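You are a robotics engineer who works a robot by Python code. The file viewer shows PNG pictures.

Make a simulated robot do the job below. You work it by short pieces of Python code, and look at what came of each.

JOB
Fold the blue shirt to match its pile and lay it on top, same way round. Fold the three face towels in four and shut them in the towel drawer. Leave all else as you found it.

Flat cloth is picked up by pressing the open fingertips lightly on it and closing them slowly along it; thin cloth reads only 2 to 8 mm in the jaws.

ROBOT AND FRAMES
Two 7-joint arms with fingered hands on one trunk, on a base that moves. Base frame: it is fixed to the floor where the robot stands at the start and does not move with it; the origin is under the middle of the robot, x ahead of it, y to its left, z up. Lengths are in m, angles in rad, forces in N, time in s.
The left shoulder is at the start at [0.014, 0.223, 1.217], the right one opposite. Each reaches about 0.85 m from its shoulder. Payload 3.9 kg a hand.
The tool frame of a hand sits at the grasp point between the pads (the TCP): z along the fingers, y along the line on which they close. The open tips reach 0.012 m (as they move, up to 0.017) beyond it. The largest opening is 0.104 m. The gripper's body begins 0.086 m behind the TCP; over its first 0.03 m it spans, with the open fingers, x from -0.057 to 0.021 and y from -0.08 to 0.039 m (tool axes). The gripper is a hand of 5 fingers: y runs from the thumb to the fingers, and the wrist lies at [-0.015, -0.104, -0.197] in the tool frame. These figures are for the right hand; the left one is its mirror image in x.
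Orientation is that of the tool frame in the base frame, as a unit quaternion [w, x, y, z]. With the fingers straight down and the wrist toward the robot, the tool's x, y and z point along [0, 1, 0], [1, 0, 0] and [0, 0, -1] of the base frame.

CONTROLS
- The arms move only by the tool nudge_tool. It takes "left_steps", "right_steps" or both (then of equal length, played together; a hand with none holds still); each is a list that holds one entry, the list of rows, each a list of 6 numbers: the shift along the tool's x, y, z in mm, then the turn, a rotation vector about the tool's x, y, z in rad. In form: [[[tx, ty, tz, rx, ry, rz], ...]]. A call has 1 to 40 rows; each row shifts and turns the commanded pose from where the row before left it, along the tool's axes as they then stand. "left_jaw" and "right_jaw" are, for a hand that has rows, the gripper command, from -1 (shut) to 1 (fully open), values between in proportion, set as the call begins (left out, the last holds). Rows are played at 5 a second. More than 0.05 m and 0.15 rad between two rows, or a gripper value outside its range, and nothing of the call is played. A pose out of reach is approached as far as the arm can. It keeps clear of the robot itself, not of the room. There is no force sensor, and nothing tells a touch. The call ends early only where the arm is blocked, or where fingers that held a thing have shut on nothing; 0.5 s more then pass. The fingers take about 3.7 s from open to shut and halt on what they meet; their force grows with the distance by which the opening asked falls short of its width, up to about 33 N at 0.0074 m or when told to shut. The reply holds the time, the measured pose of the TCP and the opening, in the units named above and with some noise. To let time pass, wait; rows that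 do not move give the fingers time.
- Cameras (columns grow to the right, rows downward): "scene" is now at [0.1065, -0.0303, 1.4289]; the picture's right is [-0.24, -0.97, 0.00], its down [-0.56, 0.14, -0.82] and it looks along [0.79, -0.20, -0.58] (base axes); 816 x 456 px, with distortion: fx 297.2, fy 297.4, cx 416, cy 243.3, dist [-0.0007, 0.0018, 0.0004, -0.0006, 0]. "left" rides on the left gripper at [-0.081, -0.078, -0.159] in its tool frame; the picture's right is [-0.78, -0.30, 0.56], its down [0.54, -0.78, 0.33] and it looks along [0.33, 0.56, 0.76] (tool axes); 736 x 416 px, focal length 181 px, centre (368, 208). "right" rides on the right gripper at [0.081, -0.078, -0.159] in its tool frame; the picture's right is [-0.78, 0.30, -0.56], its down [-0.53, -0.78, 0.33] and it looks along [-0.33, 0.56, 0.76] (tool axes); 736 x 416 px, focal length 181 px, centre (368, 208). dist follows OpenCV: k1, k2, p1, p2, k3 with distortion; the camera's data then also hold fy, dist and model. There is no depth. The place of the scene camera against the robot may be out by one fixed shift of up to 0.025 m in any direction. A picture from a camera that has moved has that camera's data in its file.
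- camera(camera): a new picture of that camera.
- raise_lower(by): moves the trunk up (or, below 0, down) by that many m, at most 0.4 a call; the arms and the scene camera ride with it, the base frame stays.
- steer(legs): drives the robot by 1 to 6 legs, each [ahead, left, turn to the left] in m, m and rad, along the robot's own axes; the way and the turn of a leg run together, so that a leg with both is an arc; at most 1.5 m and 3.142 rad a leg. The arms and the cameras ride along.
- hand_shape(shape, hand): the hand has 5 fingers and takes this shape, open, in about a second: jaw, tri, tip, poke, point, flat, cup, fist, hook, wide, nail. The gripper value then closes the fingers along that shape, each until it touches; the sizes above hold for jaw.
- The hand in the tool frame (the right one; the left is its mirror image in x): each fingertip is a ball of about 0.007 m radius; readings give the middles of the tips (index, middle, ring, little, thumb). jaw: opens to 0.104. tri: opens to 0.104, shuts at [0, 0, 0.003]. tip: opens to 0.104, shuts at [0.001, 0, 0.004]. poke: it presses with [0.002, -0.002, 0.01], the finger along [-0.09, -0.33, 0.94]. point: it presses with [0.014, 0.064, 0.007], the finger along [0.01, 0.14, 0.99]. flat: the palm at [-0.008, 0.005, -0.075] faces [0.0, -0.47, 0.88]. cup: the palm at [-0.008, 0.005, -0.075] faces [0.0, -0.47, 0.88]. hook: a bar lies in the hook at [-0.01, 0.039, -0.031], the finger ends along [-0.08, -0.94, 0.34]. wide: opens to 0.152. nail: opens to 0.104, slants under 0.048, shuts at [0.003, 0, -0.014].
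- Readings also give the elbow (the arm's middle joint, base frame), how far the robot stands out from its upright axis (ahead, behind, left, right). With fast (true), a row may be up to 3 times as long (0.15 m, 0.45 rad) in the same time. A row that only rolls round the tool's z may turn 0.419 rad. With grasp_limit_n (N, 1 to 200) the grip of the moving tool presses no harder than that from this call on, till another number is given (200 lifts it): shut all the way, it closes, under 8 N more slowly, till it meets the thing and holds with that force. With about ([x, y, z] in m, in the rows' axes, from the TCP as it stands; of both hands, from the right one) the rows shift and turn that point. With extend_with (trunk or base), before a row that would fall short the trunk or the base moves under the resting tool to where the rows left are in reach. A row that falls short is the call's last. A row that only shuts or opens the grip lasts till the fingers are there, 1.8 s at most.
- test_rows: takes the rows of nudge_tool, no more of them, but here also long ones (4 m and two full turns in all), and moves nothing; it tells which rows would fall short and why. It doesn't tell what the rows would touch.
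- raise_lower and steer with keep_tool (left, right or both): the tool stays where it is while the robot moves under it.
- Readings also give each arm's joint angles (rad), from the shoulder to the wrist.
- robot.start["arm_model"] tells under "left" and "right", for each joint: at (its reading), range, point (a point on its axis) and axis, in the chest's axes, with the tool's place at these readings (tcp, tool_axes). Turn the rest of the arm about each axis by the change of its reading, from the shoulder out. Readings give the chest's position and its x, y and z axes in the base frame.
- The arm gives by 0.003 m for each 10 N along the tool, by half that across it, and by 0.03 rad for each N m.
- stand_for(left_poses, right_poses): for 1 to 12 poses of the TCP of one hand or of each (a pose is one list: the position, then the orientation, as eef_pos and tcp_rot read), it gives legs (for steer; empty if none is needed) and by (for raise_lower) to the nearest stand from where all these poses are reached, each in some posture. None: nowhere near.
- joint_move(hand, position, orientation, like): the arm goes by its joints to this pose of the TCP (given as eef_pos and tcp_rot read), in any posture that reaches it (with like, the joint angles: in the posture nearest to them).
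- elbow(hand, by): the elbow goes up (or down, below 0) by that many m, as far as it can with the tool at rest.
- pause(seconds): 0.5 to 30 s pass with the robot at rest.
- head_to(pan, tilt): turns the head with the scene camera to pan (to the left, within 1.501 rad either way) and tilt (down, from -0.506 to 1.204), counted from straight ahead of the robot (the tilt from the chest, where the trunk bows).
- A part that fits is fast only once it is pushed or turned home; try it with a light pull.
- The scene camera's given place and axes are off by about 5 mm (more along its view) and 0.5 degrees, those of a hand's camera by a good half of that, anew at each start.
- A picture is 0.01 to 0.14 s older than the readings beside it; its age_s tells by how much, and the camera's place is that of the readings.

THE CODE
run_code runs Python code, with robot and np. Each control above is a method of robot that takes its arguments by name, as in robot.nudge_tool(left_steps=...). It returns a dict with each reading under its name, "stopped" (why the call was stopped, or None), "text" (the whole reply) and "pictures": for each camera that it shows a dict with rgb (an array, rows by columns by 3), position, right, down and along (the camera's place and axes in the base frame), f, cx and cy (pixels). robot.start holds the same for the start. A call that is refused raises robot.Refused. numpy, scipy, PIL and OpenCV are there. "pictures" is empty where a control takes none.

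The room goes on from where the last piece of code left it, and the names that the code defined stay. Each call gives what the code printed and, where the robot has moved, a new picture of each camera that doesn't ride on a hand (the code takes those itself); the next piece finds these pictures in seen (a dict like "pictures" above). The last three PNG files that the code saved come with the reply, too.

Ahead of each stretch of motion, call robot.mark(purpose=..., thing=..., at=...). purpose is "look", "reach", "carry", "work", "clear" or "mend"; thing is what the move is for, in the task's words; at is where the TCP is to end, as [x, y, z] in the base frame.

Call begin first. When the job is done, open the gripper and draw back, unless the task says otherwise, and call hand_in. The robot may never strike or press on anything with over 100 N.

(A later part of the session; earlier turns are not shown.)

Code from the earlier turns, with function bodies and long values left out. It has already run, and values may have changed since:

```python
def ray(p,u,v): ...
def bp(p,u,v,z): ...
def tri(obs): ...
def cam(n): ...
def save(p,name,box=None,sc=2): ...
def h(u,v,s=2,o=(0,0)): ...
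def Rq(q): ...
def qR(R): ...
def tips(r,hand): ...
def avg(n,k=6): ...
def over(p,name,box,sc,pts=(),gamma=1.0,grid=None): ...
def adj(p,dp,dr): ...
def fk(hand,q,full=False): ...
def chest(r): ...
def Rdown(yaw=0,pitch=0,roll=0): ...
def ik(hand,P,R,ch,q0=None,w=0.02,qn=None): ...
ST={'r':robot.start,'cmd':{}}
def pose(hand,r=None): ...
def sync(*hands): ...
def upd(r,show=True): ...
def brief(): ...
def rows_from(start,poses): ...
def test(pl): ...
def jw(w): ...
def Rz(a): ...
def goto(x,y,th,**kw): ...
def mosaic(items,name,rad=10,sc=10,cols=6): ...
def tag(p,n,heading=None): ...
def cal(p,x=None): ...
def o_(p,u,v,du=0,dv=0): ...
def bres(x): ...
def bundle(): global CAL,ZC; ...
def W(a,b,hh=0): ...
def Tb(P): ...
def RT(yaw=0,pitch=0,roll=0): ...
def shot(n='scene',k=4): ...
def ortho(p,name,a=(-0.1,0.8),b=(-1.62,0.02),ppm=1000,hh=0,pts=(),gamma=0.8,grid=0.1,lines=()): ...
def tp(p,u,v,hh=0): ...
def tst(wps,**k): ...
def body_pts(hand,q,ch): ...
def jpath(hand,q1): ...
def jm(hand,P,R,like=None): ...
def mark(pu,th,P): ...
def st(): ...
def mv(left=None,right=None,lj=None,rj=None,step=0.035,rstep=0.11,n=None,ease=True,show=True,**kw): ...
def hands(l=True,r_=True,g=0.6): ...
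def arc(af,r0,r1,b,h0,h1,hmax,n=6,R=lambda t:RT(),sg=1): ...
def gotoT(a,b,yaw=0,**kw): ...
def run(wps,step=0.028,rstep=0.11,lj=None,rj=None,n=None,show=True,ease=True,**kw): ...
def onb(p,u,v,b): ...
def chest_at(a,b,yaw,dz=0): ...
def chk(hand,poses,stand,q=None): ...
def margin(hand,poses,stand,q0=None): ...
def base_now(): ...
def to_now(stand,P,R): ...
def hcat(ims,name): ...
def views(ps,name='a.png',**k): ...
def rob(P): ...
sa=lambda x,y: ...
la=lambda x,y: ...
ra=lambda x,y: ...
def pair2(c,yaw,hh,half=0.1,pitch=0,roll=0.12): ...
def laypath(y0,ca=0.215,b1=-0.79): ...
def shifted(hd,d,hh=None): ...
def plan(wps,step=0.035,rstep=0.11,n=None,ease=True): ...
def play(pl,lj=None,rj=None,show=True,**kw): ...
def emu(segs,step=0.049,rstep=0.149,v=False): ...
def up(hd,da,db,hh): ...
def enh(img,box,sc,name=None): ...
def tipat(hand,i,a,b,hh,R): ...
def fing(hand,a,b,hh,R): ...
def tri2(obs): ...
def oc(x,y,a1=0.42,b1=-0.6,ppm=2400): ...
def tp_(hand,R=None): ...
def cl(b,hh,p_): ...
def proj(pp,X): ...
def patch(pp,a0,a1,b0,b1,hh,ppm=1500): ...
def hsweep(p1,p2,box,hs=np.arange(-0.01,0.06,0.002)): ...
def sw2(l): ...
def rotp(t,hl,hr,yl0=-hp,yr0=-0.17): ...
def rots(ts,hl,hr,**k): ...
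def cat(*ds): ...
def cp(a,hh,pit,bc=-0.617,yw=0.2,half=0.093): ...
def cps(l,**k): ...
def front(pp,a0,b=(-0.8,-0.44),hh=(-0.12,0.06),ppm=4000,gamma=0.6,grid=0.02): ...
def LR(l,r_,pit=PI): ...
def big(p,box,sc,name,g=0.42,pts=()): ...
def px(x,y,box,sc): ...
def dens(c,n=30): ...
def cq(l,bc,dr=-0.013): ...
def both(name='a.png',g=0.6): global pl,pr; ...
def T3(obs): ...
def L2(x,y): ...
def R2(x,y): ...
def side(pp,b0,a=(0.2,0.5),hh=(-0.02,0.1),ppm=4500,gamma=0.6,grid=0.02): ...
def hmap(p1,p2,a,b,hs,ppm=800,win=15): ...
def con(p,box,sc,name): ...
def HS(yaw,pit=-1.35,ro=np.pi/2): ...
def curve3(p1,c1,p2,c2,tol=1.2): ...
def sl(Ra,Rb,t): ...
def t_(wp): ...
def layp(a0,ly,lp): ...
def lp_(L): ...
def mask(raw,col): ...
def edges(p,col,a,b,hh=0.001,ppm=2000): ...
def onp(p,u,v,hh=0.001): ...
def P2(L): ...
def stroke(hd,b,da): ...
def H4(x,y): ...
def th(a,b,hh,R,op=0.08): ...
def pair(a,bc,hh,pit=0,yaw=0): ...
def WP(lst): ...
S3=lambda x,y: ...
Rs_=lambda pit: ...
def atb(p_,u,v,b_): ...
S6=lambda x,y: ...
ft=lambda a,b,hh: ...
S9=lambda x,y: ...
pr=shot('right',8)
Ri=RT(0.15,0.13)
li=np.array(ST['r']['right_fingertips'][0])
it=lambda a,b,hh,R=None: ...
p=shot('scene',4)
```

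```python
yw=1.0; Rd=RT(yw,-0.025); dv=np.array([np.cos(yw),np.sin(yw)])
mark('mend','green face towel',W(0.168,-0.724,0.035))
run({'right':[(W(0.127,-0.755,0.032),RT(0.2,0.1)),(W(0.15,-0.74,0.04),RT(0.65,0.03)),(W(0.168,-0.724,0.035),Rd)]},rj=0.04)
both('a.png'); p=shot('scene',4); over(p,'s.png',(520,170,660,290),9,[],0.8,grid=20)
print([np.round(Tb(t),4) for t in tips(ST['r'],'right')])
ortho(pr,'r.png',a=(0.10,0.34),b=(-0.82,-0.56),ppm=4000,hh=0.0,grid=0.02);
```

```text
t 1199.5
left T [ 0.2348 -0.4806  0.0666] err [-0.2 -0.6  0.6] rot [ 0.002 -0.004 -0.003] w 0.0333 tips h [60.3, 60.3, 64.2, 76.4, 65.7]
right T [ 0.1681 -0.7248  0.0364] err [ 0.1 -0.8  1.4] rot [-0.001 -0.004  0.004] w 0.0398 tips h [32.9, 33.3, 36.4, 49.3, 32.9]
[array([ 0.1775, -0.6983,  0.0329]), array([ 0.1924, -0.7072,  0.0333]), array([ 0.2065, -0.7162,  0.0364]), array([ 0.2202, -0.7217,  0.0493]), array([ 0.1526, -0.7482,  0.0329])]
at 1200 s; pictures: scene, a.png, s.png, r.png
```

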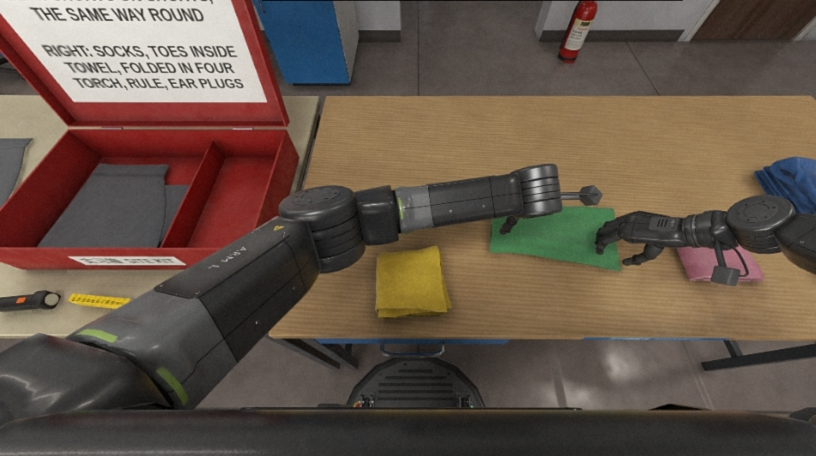

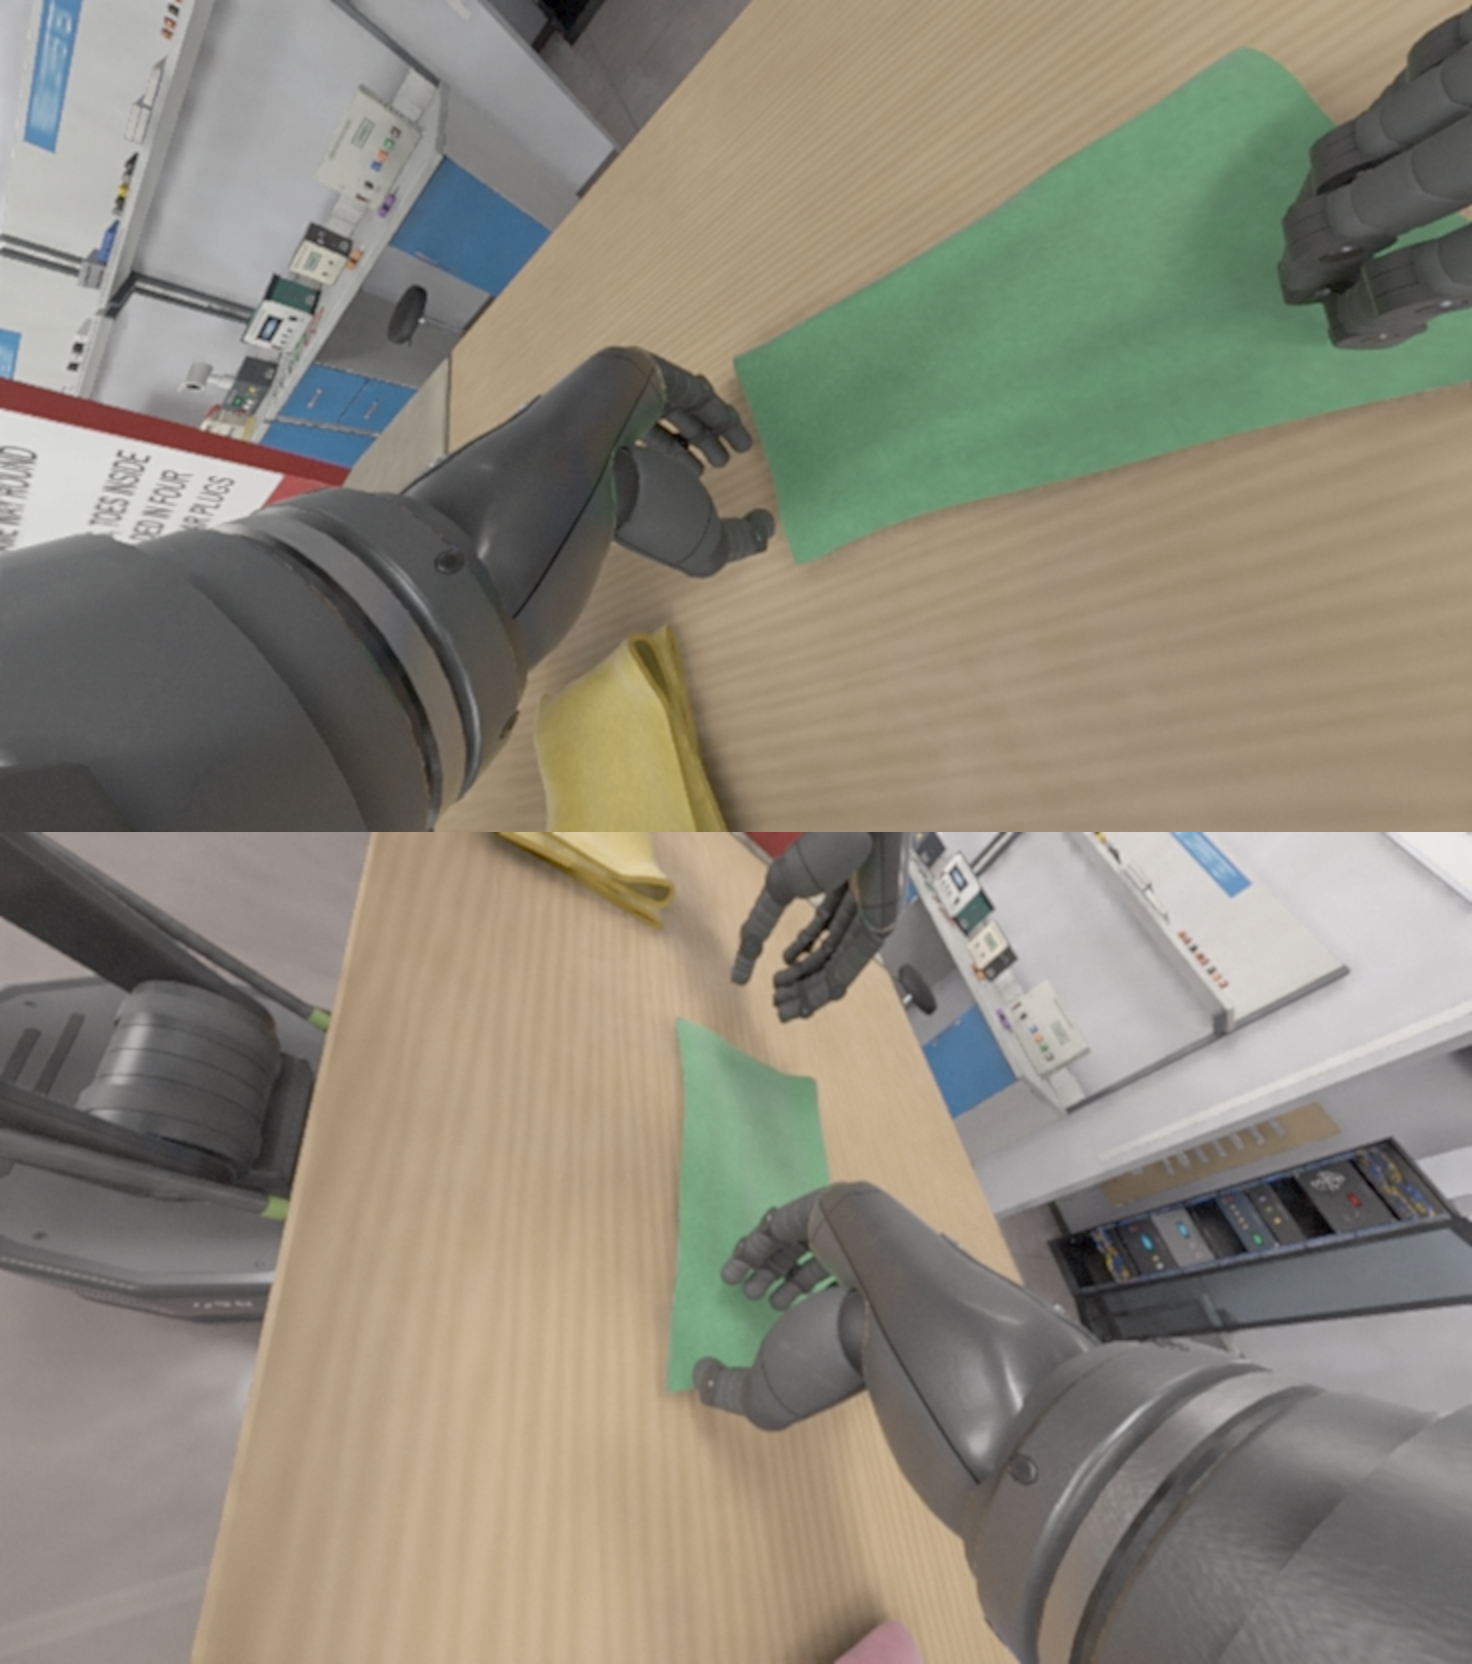

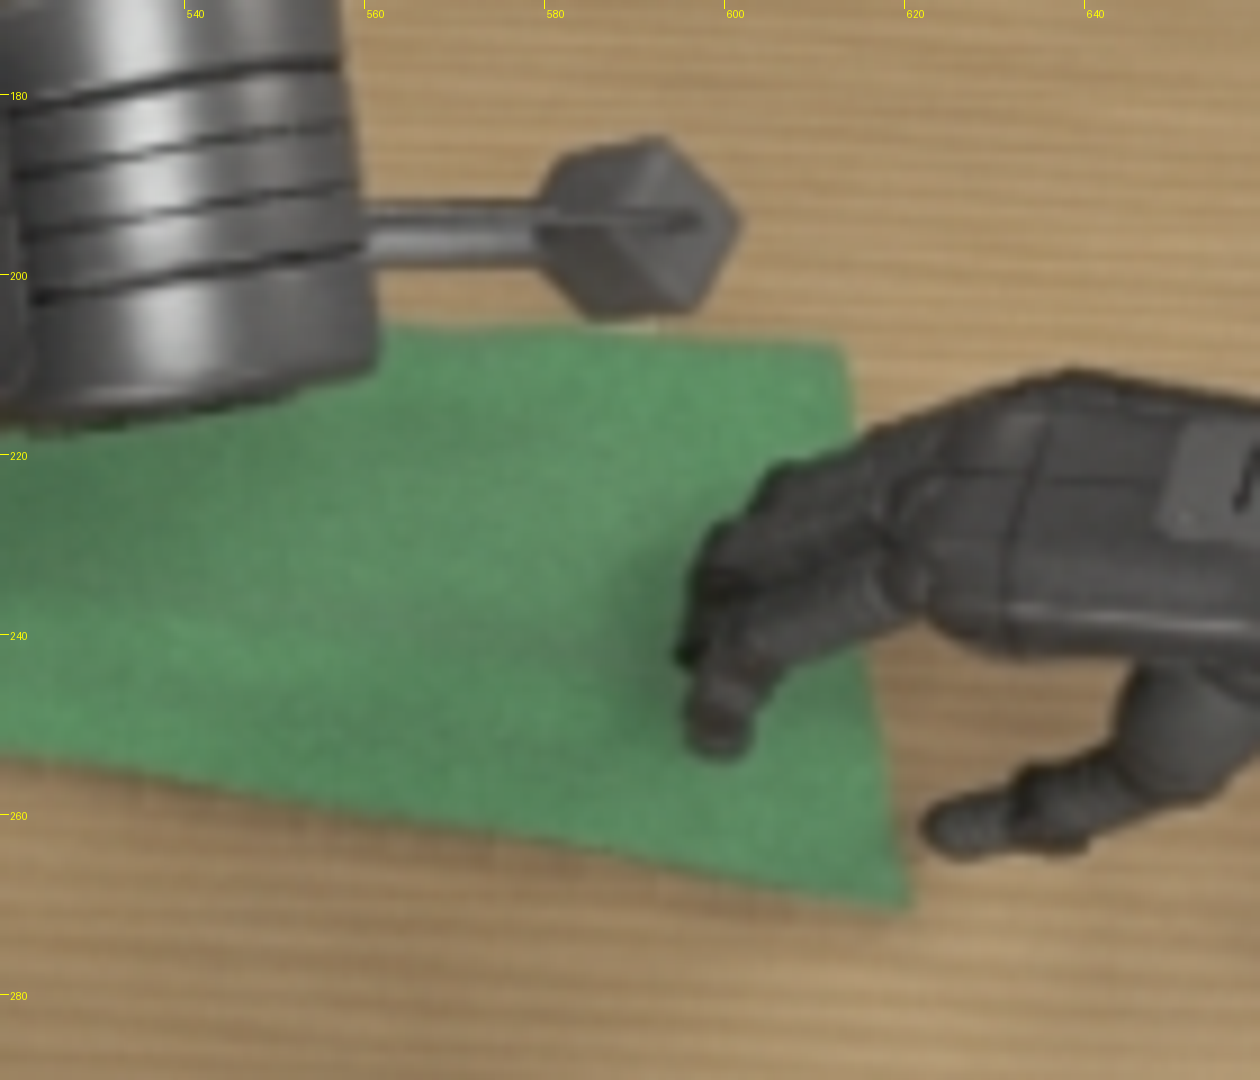

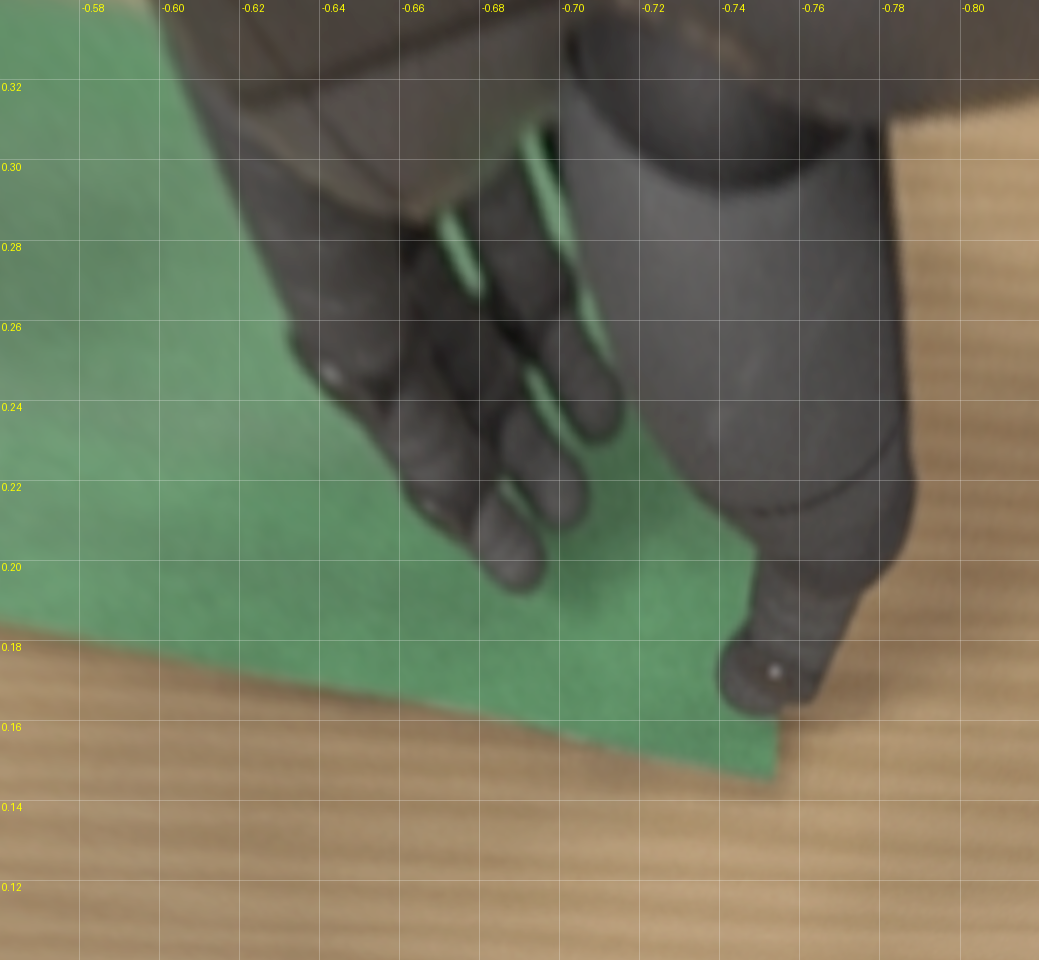

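```python
C0=np.array([0.168,-0.7238]); C1=C0+0.018*dv
run({'right':[(W(*C0,0.0072),Rd)]},n=4,show=False)
mv(right=[(W(*C1,0.0072),Rd)],n=9,ease=False,rj=0)
run({'right':[(W(0.188,-0.710,0.04),Rd),(W(0.212,-0.706,0.075),RT(0.95,-0.025))]},n=7)
both('a.png'); p=shot('scene',4); over(p,'s.png',(440,150,660,290),6,[],0.8,grid=20)
```

```text
t 1203.0
left T [ 0.2341 -0.4806  0.0668] err [-0.9 -0.6  0.8] rot [ 0.004 -0.005 -0.003] w 0.0333 tips h [60.5, 60.5, 64.5, 76.7, 65.9]
right T [ 0.1784 -0.7099  0.0117] err [ 0.7 -1.3  4.5] rot [-0.003 -0.003  0.   ] w 0.0 tips h [7.9, 9.0, 12.2, 24.5, 7.4]
t 1205.3
left T [ 0.2348 -0.4807  0.0665] err [-0.2 -0.7  0.5] rot [ 0.002 -0.004 -0.003] w 0.0333 tips h [60.2, 60.2, 64.1, 76.3, 65.6]
right T [ 0.2117 -0.7065  0.0764] err [-0.3 -0.5  1.4] rot [0.001 0.002 0.001] w 0.0 tips h [72.5, 72.3, 76.2, 88.3, 76.3]
at 1205 s; pictures: scene, a.png, s.png
```

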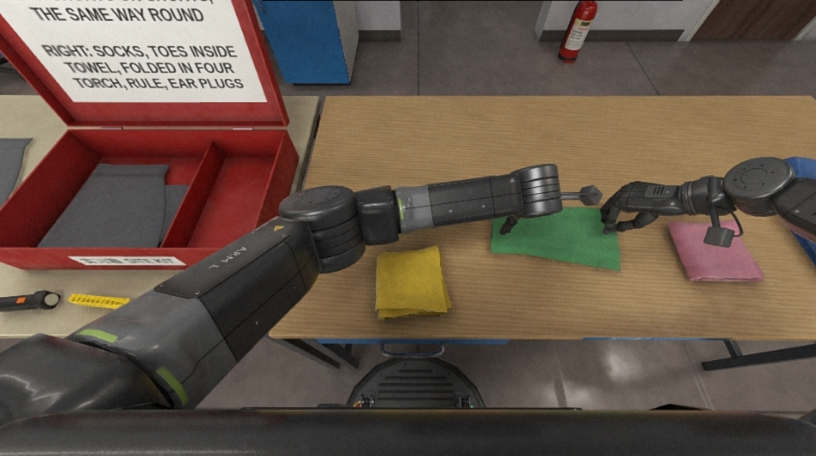

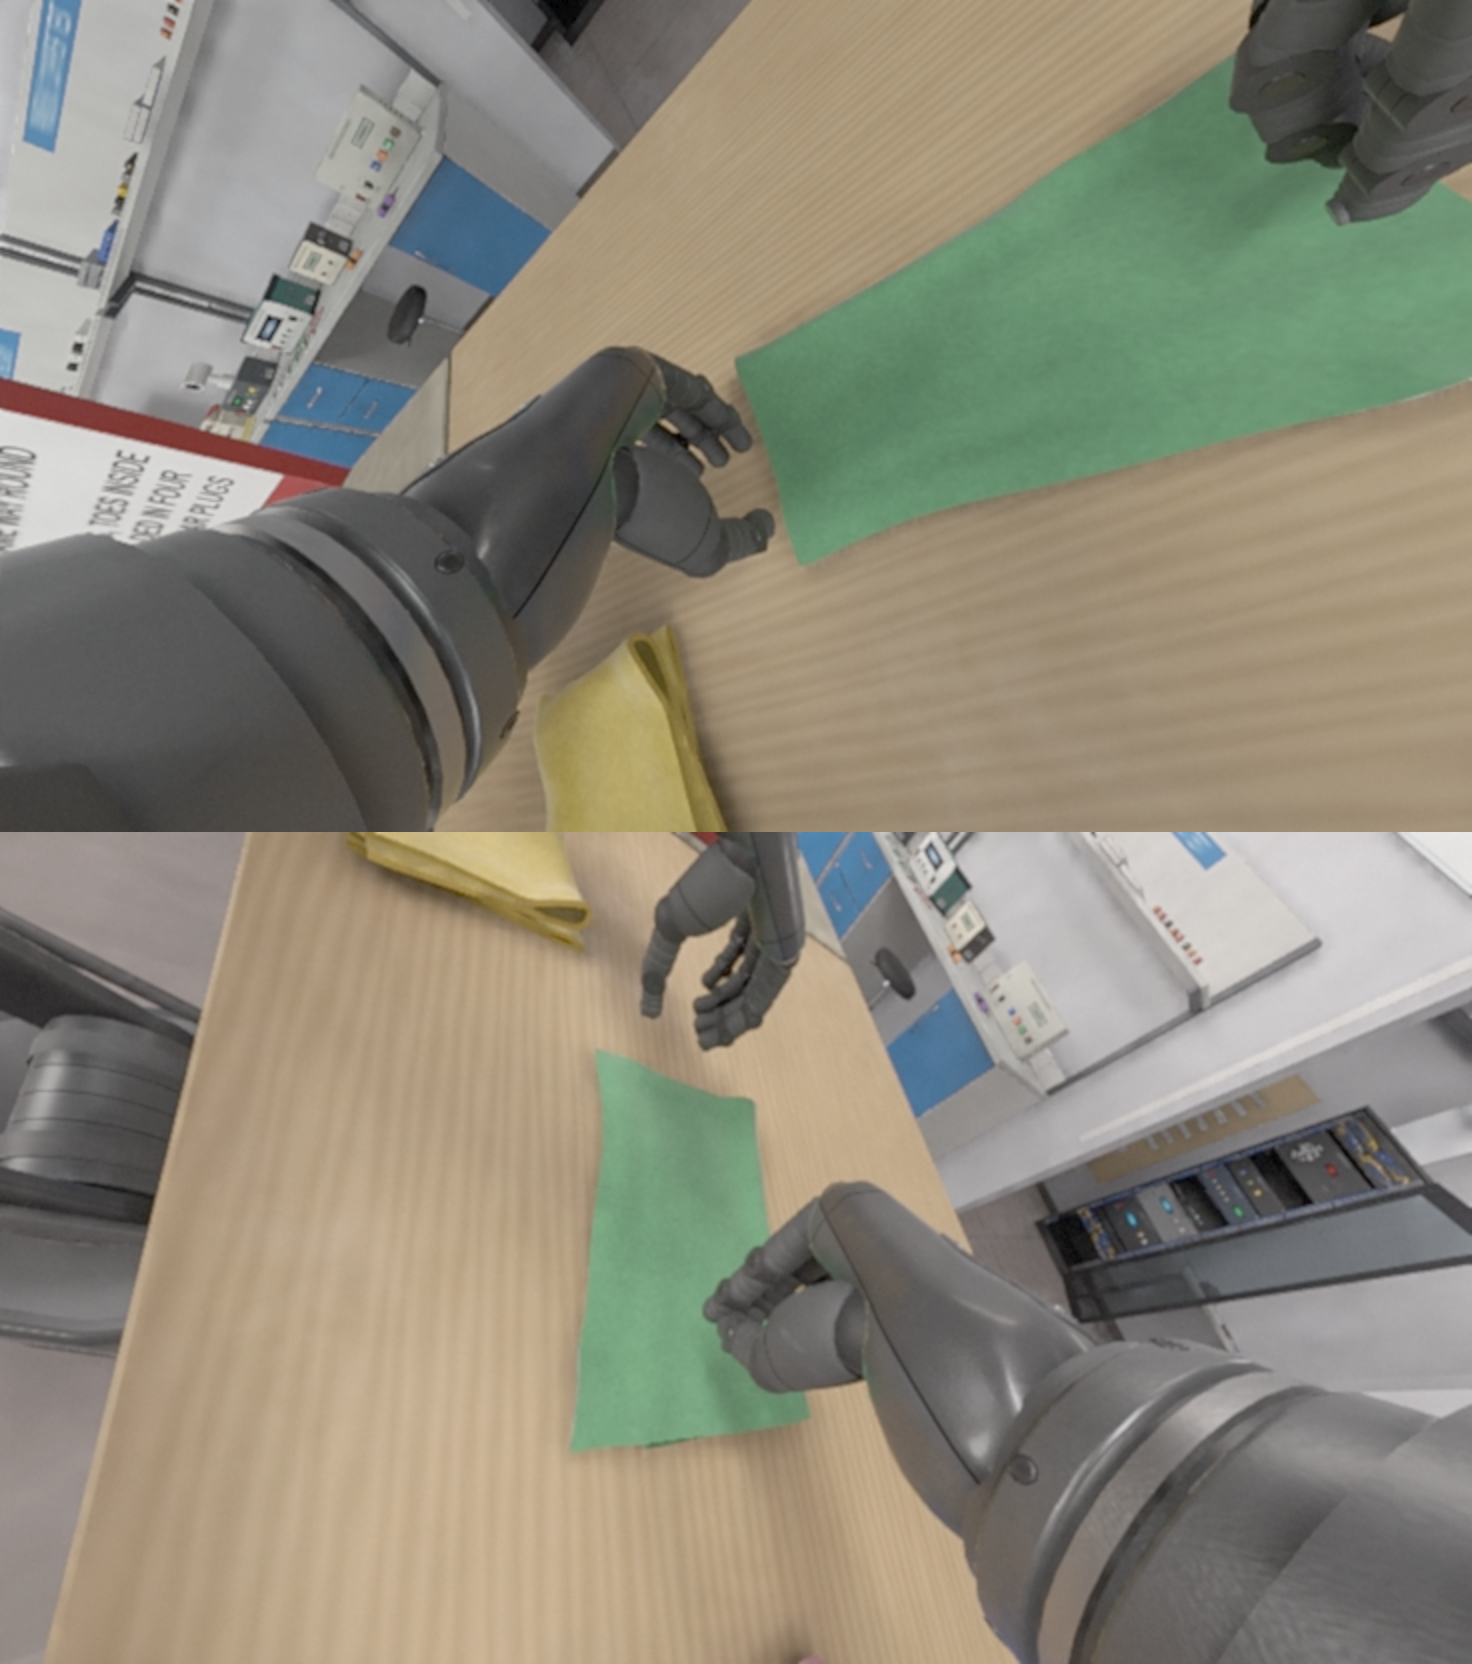

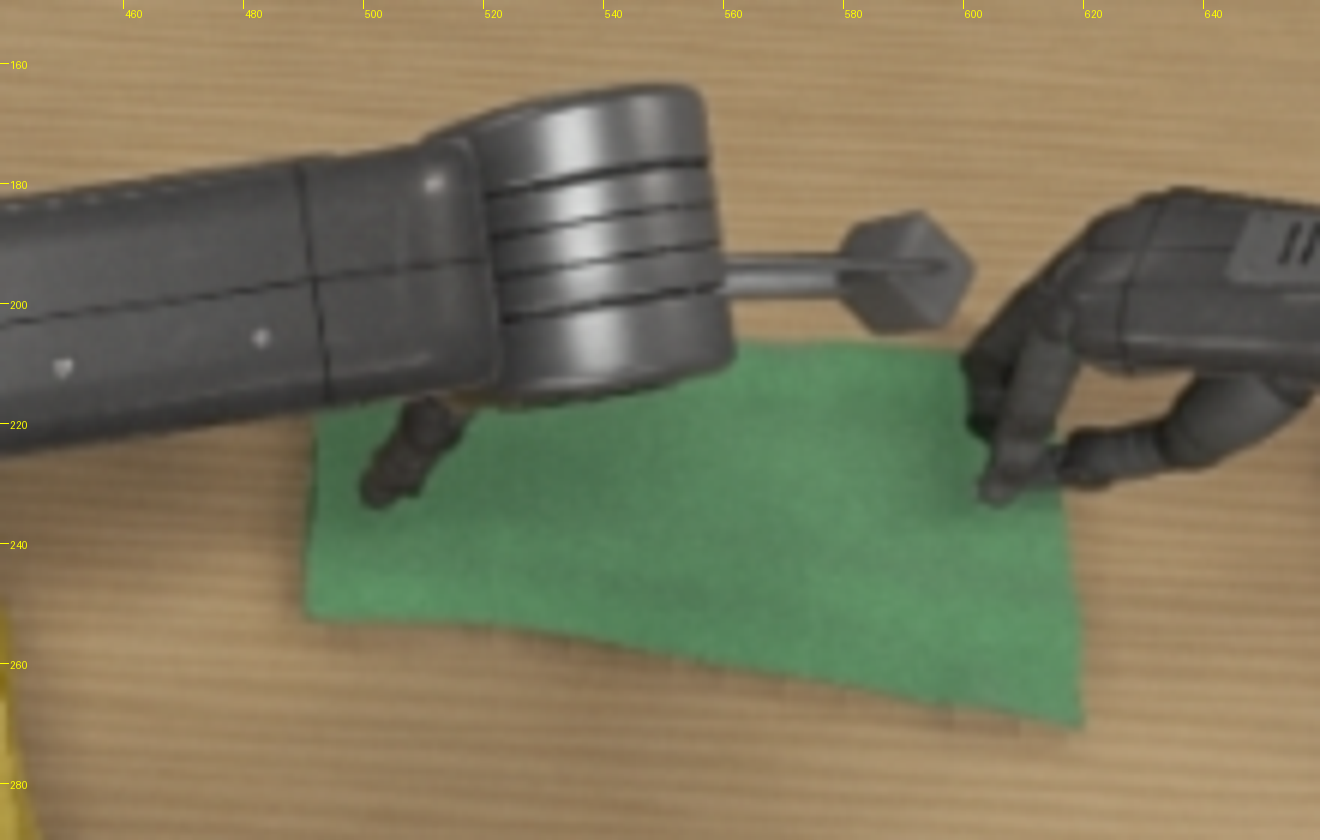

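```python
print([onp(*q,-0.001).tolist() for q in [R2(571,1451),R2(610,1447),R2(648,1446),R2(580,1370),R2(587,1290),S6(1084,729)]])
yw=1.47; Rd=RT(yw,-0.03); dv=np.array([np.cos(yw),np.sin(yw)])
C0=np.array([0.1665,-0.7485])+0.0305*dv
mark('mend','green face towel',W(*C0,0.0072))
run({'right':[(W(0.185,-0.714,0.05),RT(1.25,-0.03)),(W(*C0,0.024),Rd)]},rj=0.046)
print([np.round(Tb(t),4) for t in tips(ST['r'],'right')])
pr=shot('right',4); ortho(pr,'r.png',a=(0.10,0.30),b=(-0.82,-0.60),ppm=5000,hh=0.0,grid=0.02,pts=[Tb(t) for t in tips(ST['r'],'right')]);
```

```text
[[0.147, -0.7523, -0.001], [0.1669, -0.7566, -0.001], [0.1884, -0.7628, -0.001], [0.1553, -0.7123, -0.001], [0.164, -0.6656, -0.001], [0.146, -0.7531, -0.001]]
t 1207.1
left T [ 0.2349 -0.4805  0.0664] err [-0.1 -0.5  0.4] rot [ 0.002 -0.004 -0.003] w 0.0333 tips h [60.1, 60.1, 64.0, 76.2, 65.5]
right T [ 0.1696 -0.7189  0.0256] err [ 0.1 -0.7  1.6] rot [-0.    -0.002  0.004] w 0.0463 tips h [22.4, 23.0, 26.6, 39.0, 21.9]
[array([ 0.1662, -0.6883,  0.0224]), array([ 0.1838, -0.6896,  0.023 ]), array([ 0.2004, -0.6908,  0.0266]), array([ 0.2144, -0.6913,  0.039 ]), array([ 0.1668, -0.7497,  0.0219])]
at 1207 s; pictures: scene, r.png
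```

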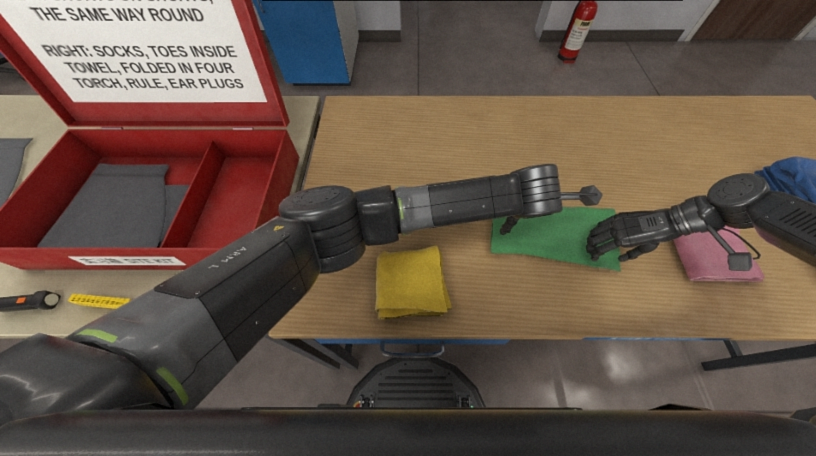

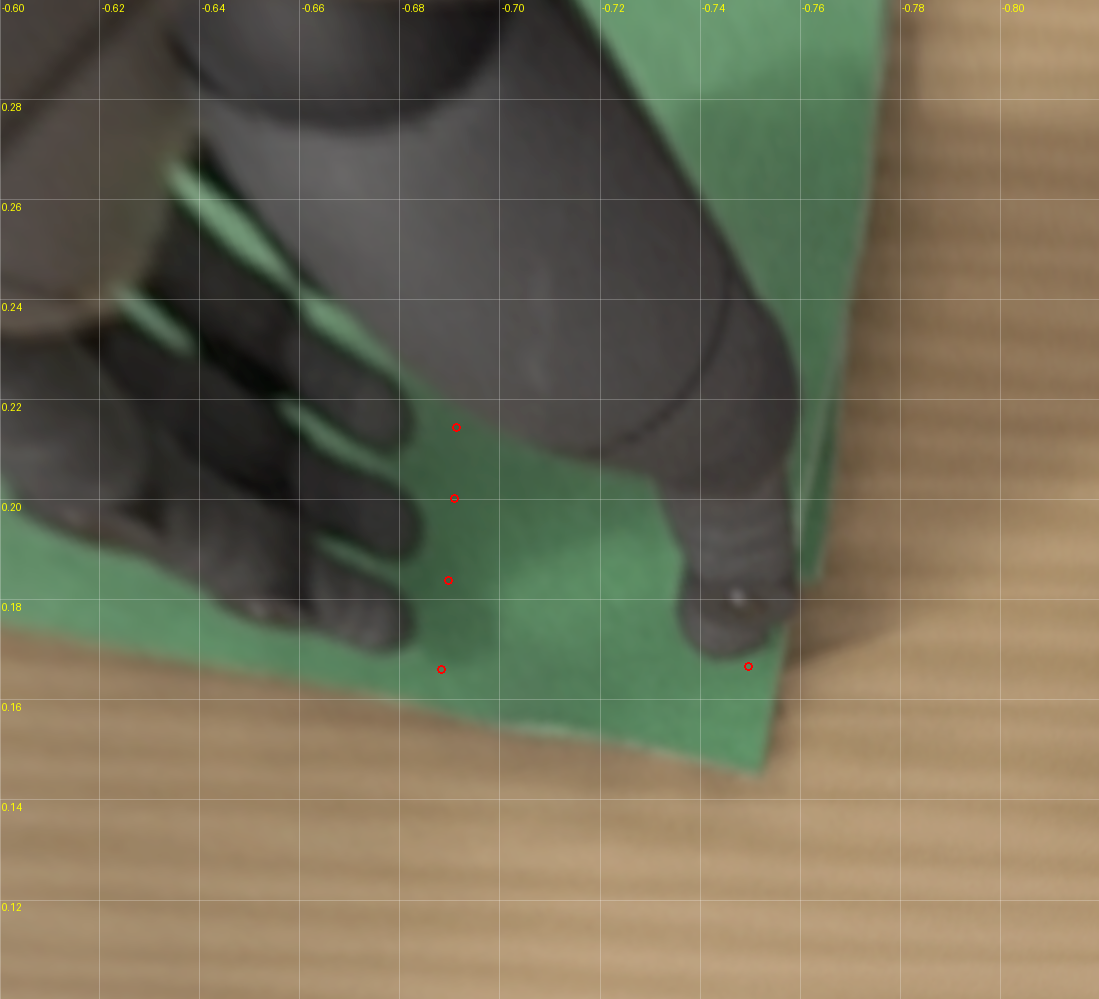

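```python
for ro in (0.12,-0.12):
    R_=RT(yw,-0.042,ro); print(ro,[round(float((R_@np.array(t))[2])*1000,1) for t in ST['r']['right_fingertips']])
ro=max((0.12,-0.12),key=lambda r_:(RT(yw,-0.042,r_)@np.array(ST['r']['right_fingertips'][1]))[2])
Rd=RT(yw,-0.042,ro)
C0=np.array([0.1675,-0.7175]); C1=C0+0.02*dv
run({'right':[(W(*C0,0.0072),Rd)]},n=3)
mv(right=[(W(*C1,0.0072),Rd)],n=10,ease=False,rj=0)
both('a.png'); p=shot('scene',4); over(p,'s.png',(520,170,660,290),9,[],0.8,grid=20)
```

```text
0.12 [-2.1, -3.6, -2.1, 8.6, -4.1]
-0.12 [-3.6, -0.9, 4.6, 18.7, -4.1]
t 1208.3
left T [ 0.2341 -0.4804  0.0667] err [-0.9 -0.4  0.7] rot [ 0.002 -0.004 -0.003] w 0.0333 tips h [60.4, 60.4, 64.3, 76.5, 65.8]
right T [ 0.1678 -0.7184  0.0112] err [ 0.3 -0.9  4. ] rot [-0.007 -0.007 -0.001] w 0.0468 tips h [7.4, 10.3, 15.9, 30.0, 7.3]
t 1210.8
left T [ 0.2343 -0.4807  0.0667] err [-0.7 -0.7  0.7] rot [ 0.002 -0.004 -0.003] w 0.0333 tips h [60.4, 60.4, 64.3, 76.5, 65.8]
right T [ 0.1704 -0.6989  0.0115] err [ 0.8 -1.3  4.3] rot [-0.007 -0.009 -0.001] w 0.0 tips h [6.9, 8.7, 14.4, 29.4, 8.4]
at 1211 s; pictures: scene, a.png, s.png
```

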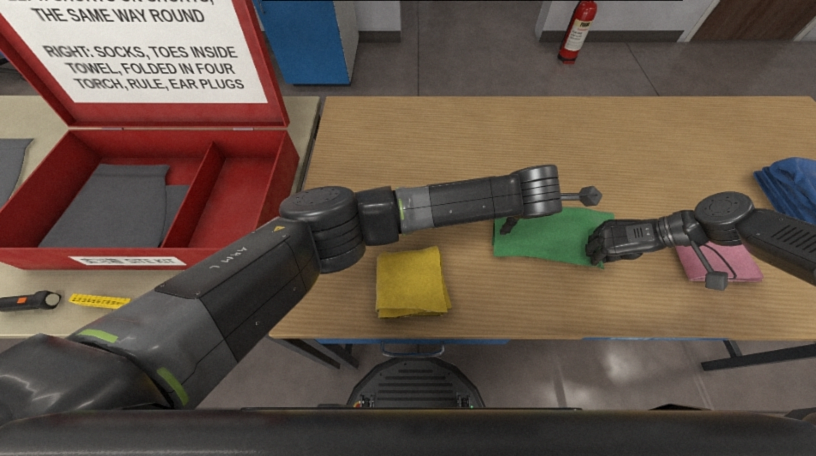

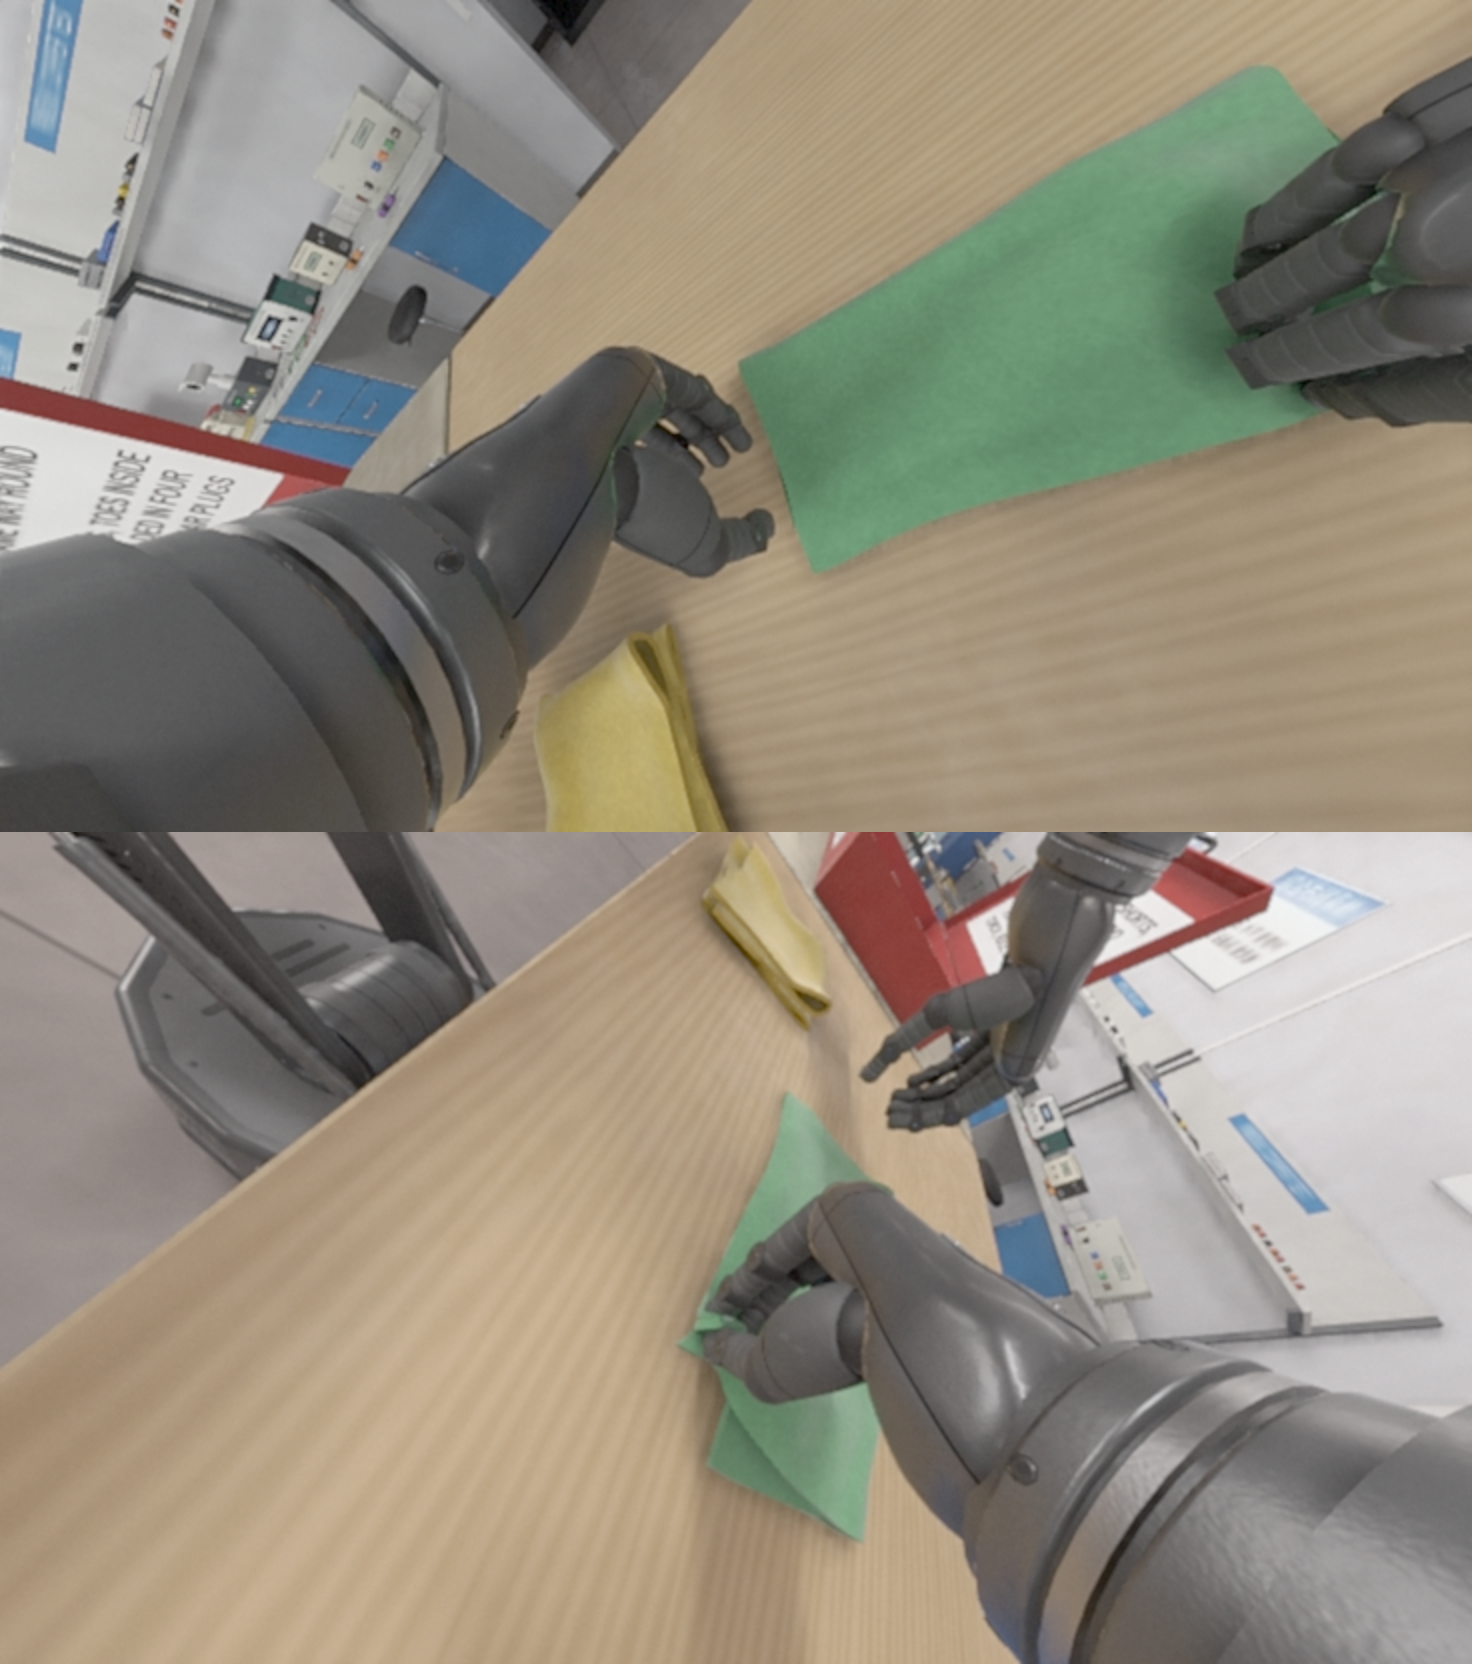

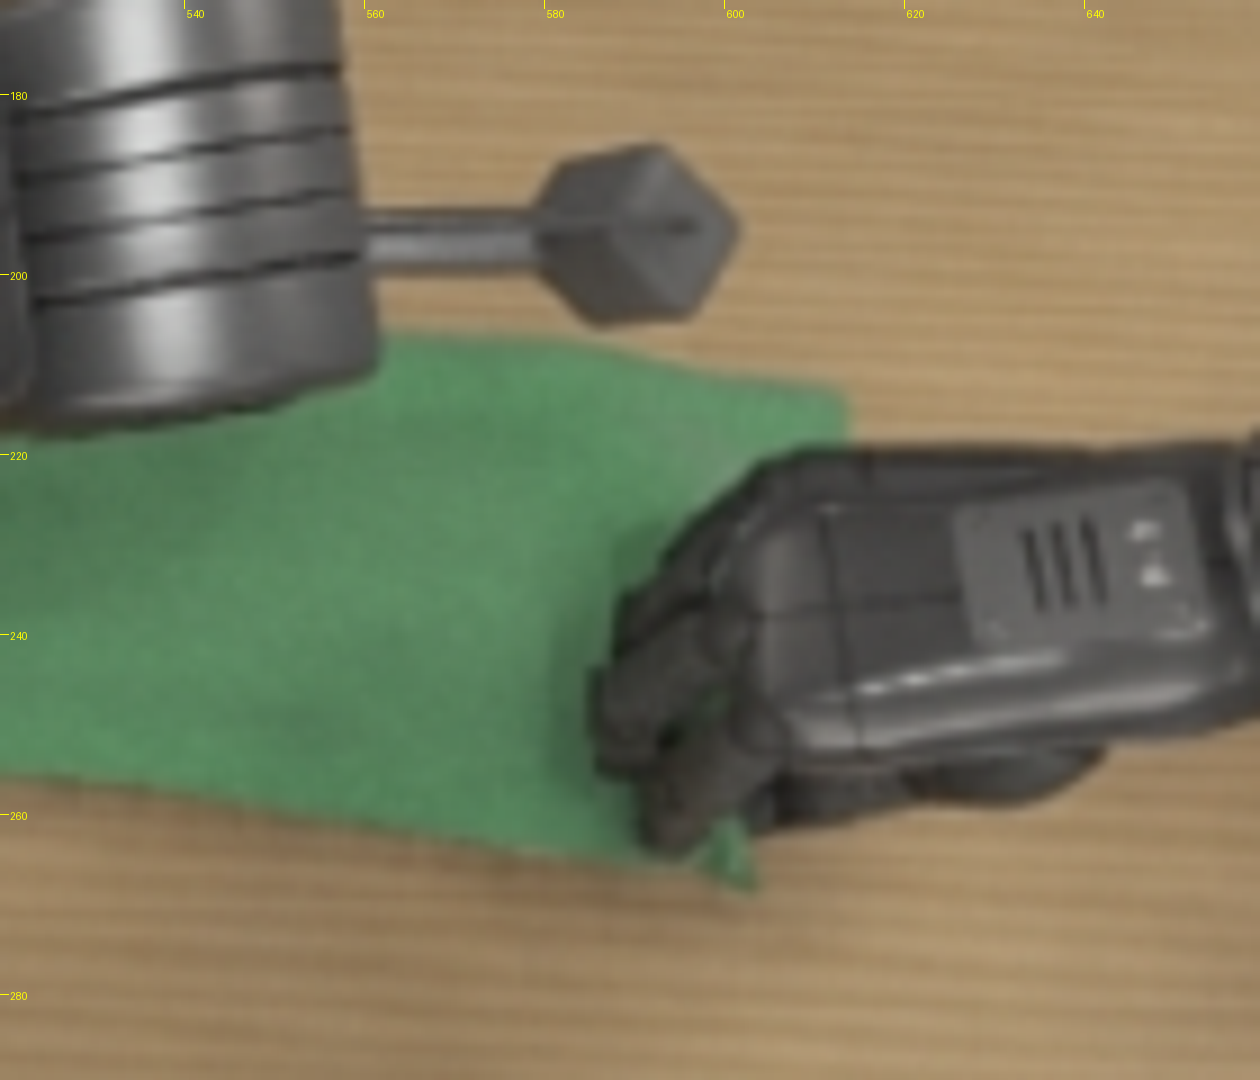

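```python
Rh=RT(0,-0.35)
lt=np.array(ST['r']['left_fingertips'][4]); print(lt)
lth=lambda a,b,hh,R=None:(W(a,b,hh)-(Rh if R is None else R)@lt,Rh if R is None else R)
Rd2=RT(1.4,-0.03,-0.05)
wp={'right':[(W(0.178,-0.697,0.04),Rd),(W(0.198,-0.692,0.078),Rd2)],'left':[(W(0.205,-0.50,0.06),RT(0,-0.12)),lth(0.155,-0.535,0.03)]}
print(t_(wp)); run(wp)
both('a.png'); p=shot('scene',4); over(p,'s.png',(440,150,660,290),6,[],0.8,grid=20)
```

```text
[ 0.0002 -0.0241  0.0032]
(6, '.035 rad; no clear posture reaches the last pose from here; it does with the base -0.071 m ahead and -0.071 to the left; it does with the tool turned by [-0.244, 0.017, -0.087] rad about the base axes')
NOT RUN: left hand would fall short: row 4, 5, 6 (row 4: the arm would meet the robot's body; short by 0.009 m and 0.035 rad; no clear posture reaches the last pose from here; it does with the base -0.071 m ahead and -0.071 to the left; it does with the tool turned by [-0.244, 0.017, -0.087] rad about the base axes; with extend_with the robot looks for a place from which the rows are in reach)
Traceback (most recent call last):
  File "code264", line 6, in <module>
    print(t_(wp)); run(wp)
                   ~~~^^^^
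  File "code29", line 6, in run
    print('NOT RUN:',' | '.join(l for l in rr['text'].split('\n') if 'fingertips at' not in l)); raise RuntimeError('out of reach')
                                                                                                 ^^^^^^^^^^^^^^^^^^^^^^^^^^^^^^^^^^
RuntimeError: out of reach
at 1211 s; pictures: scene
```

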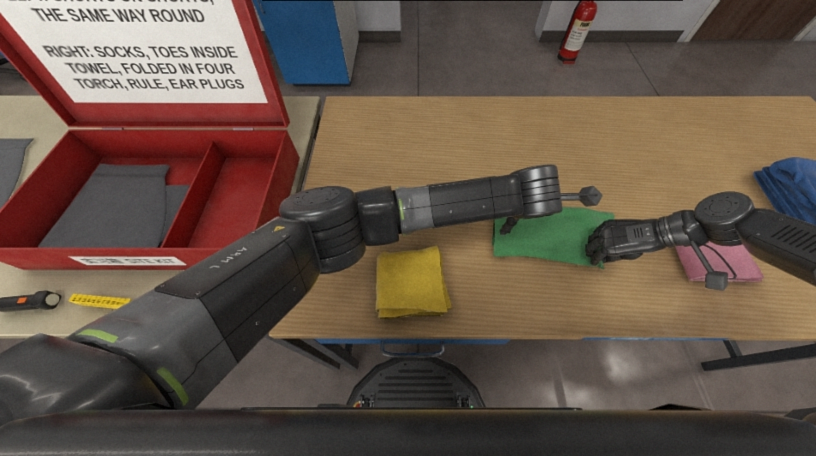

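```python
Rh=RT(0,-0.3)
seqL=[lth(0.155,-0.535,0.03),lth(0.205,-0.54,0.013),lth(0.205,-0.50,0.013),(W(0.27,-0.505,0.10),RT(0,-0.2)),(W(0.35,-0.51,0.125),RT(0,0)),(W(0.35,-0.51,0.08),RT(0,0)),(W(0.21,-0.50,0.02),Rh)]
seqR=[(W(0.198,-0.692,0.078),Rd2)]*3+[(W(0.26,-0.71,0.11),Rd2),(W(0.345,-0.72,0.13),RT(1.3,0)),(W(0.345,-0.72,0.08),RT(1.3,0)),(W(0.21,-0.705,0.02),Rd2)]
for S in [(-0.2,-0.5,0),(-0.2,-0.55,0),(-0.18,-0.58,0),(-0.22,-0.55,0)]:
    print(S,emu([(S,{'left':seqL,'right':seqR})]))
```

```text
(-0.2, -0.5, 0) (15, 'every row is in reach')
(-0.2, -0.55, 0) (16, 'every row is in reach')
(-0.18, -0.58, 0) (16, 'every row is in reach')
(-0.22, -0.55, 0) (16, 'every row is in reach')
at 1211 s; pictures: scene
```

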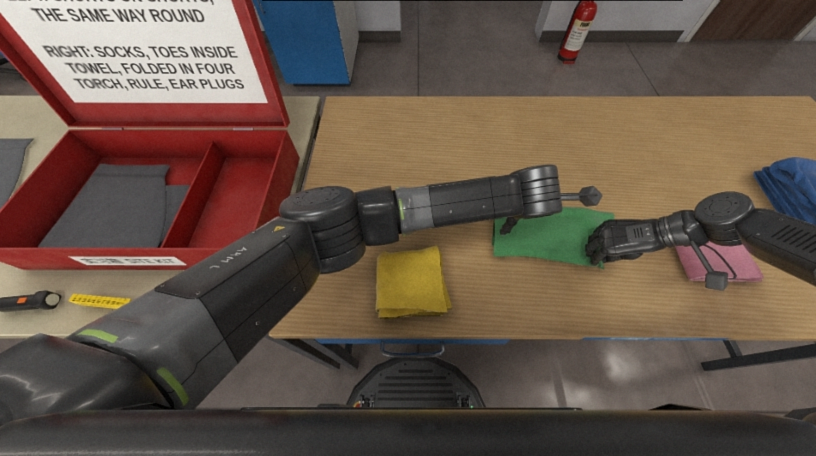

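```python
run({'right':[(W(0.178,-0.697,0.04),Rd),(W(0.196,-0.692,0.072),Rd2)]})
gotoT(-0.21,-0.54,0,keep_tool='both'); sync(); st()
both('a.png'); p=shot('scene',4); over(p,'s.png',(330,150,550,290),6,[],0.8,grid=20)
```

```text
t 1212.7
left T [ 0.235  -0.4806  0.0664] err [-0.  -0.6  0.4] rot [ 0.002 -0.004 -0.003] w 0.0333 tips h [60.1, 60.1, 64.0, 76.2, 65.5]
right T [ 0.1965 -0.6923  0.0736] err [ 0.5 -0.3  1.6] rot [ 0.001 -0.003  0.005] w 0.0 tips h [69.1, 69.5, 74.4, 88.3, 69.6]
t 1218.2 stopped None base [0.452, -0.7107, -0.059] chest [0.4235, -0.7121, 1.2189] out [0.51, 0.35, 0.43, 0.55]
  left [0.8966, -0.6791, 0.8504] w 0.0333 err [0. 0. 0.] q [1.037, 0.506, -1.436, 1.862, 0.538, -1.443, 1.354] el [0.738, -0.364, 1.067]
  right [0.8446, -0.8887, 0.8572] w 0.0 err [0. 0. 0.] q [1.086, 0.96, -1.461, 1.84, 1.604, -0.766, -0.714] el [0.613, -1.203, 1.123]
robot T [-0.2061 -0.5352] 0.0005000000000000004
left T [ 0.2358 -0.4772  0.0664] err [0. 0. 0.] rot [0. 0. 0.] w 0.0333 tips h [60.1, 60.1, 64.0, 76.2, 65.5]
right T [ 0.1964 -0.6895  0.0732] err [0. 0. 0.] rot [0. 0. 0.] w 0.0 tips h [68.7, 69.1, 73.9, 87.7, 69.2]
at 1218 s; pictures: scene, a.png, s.png
```

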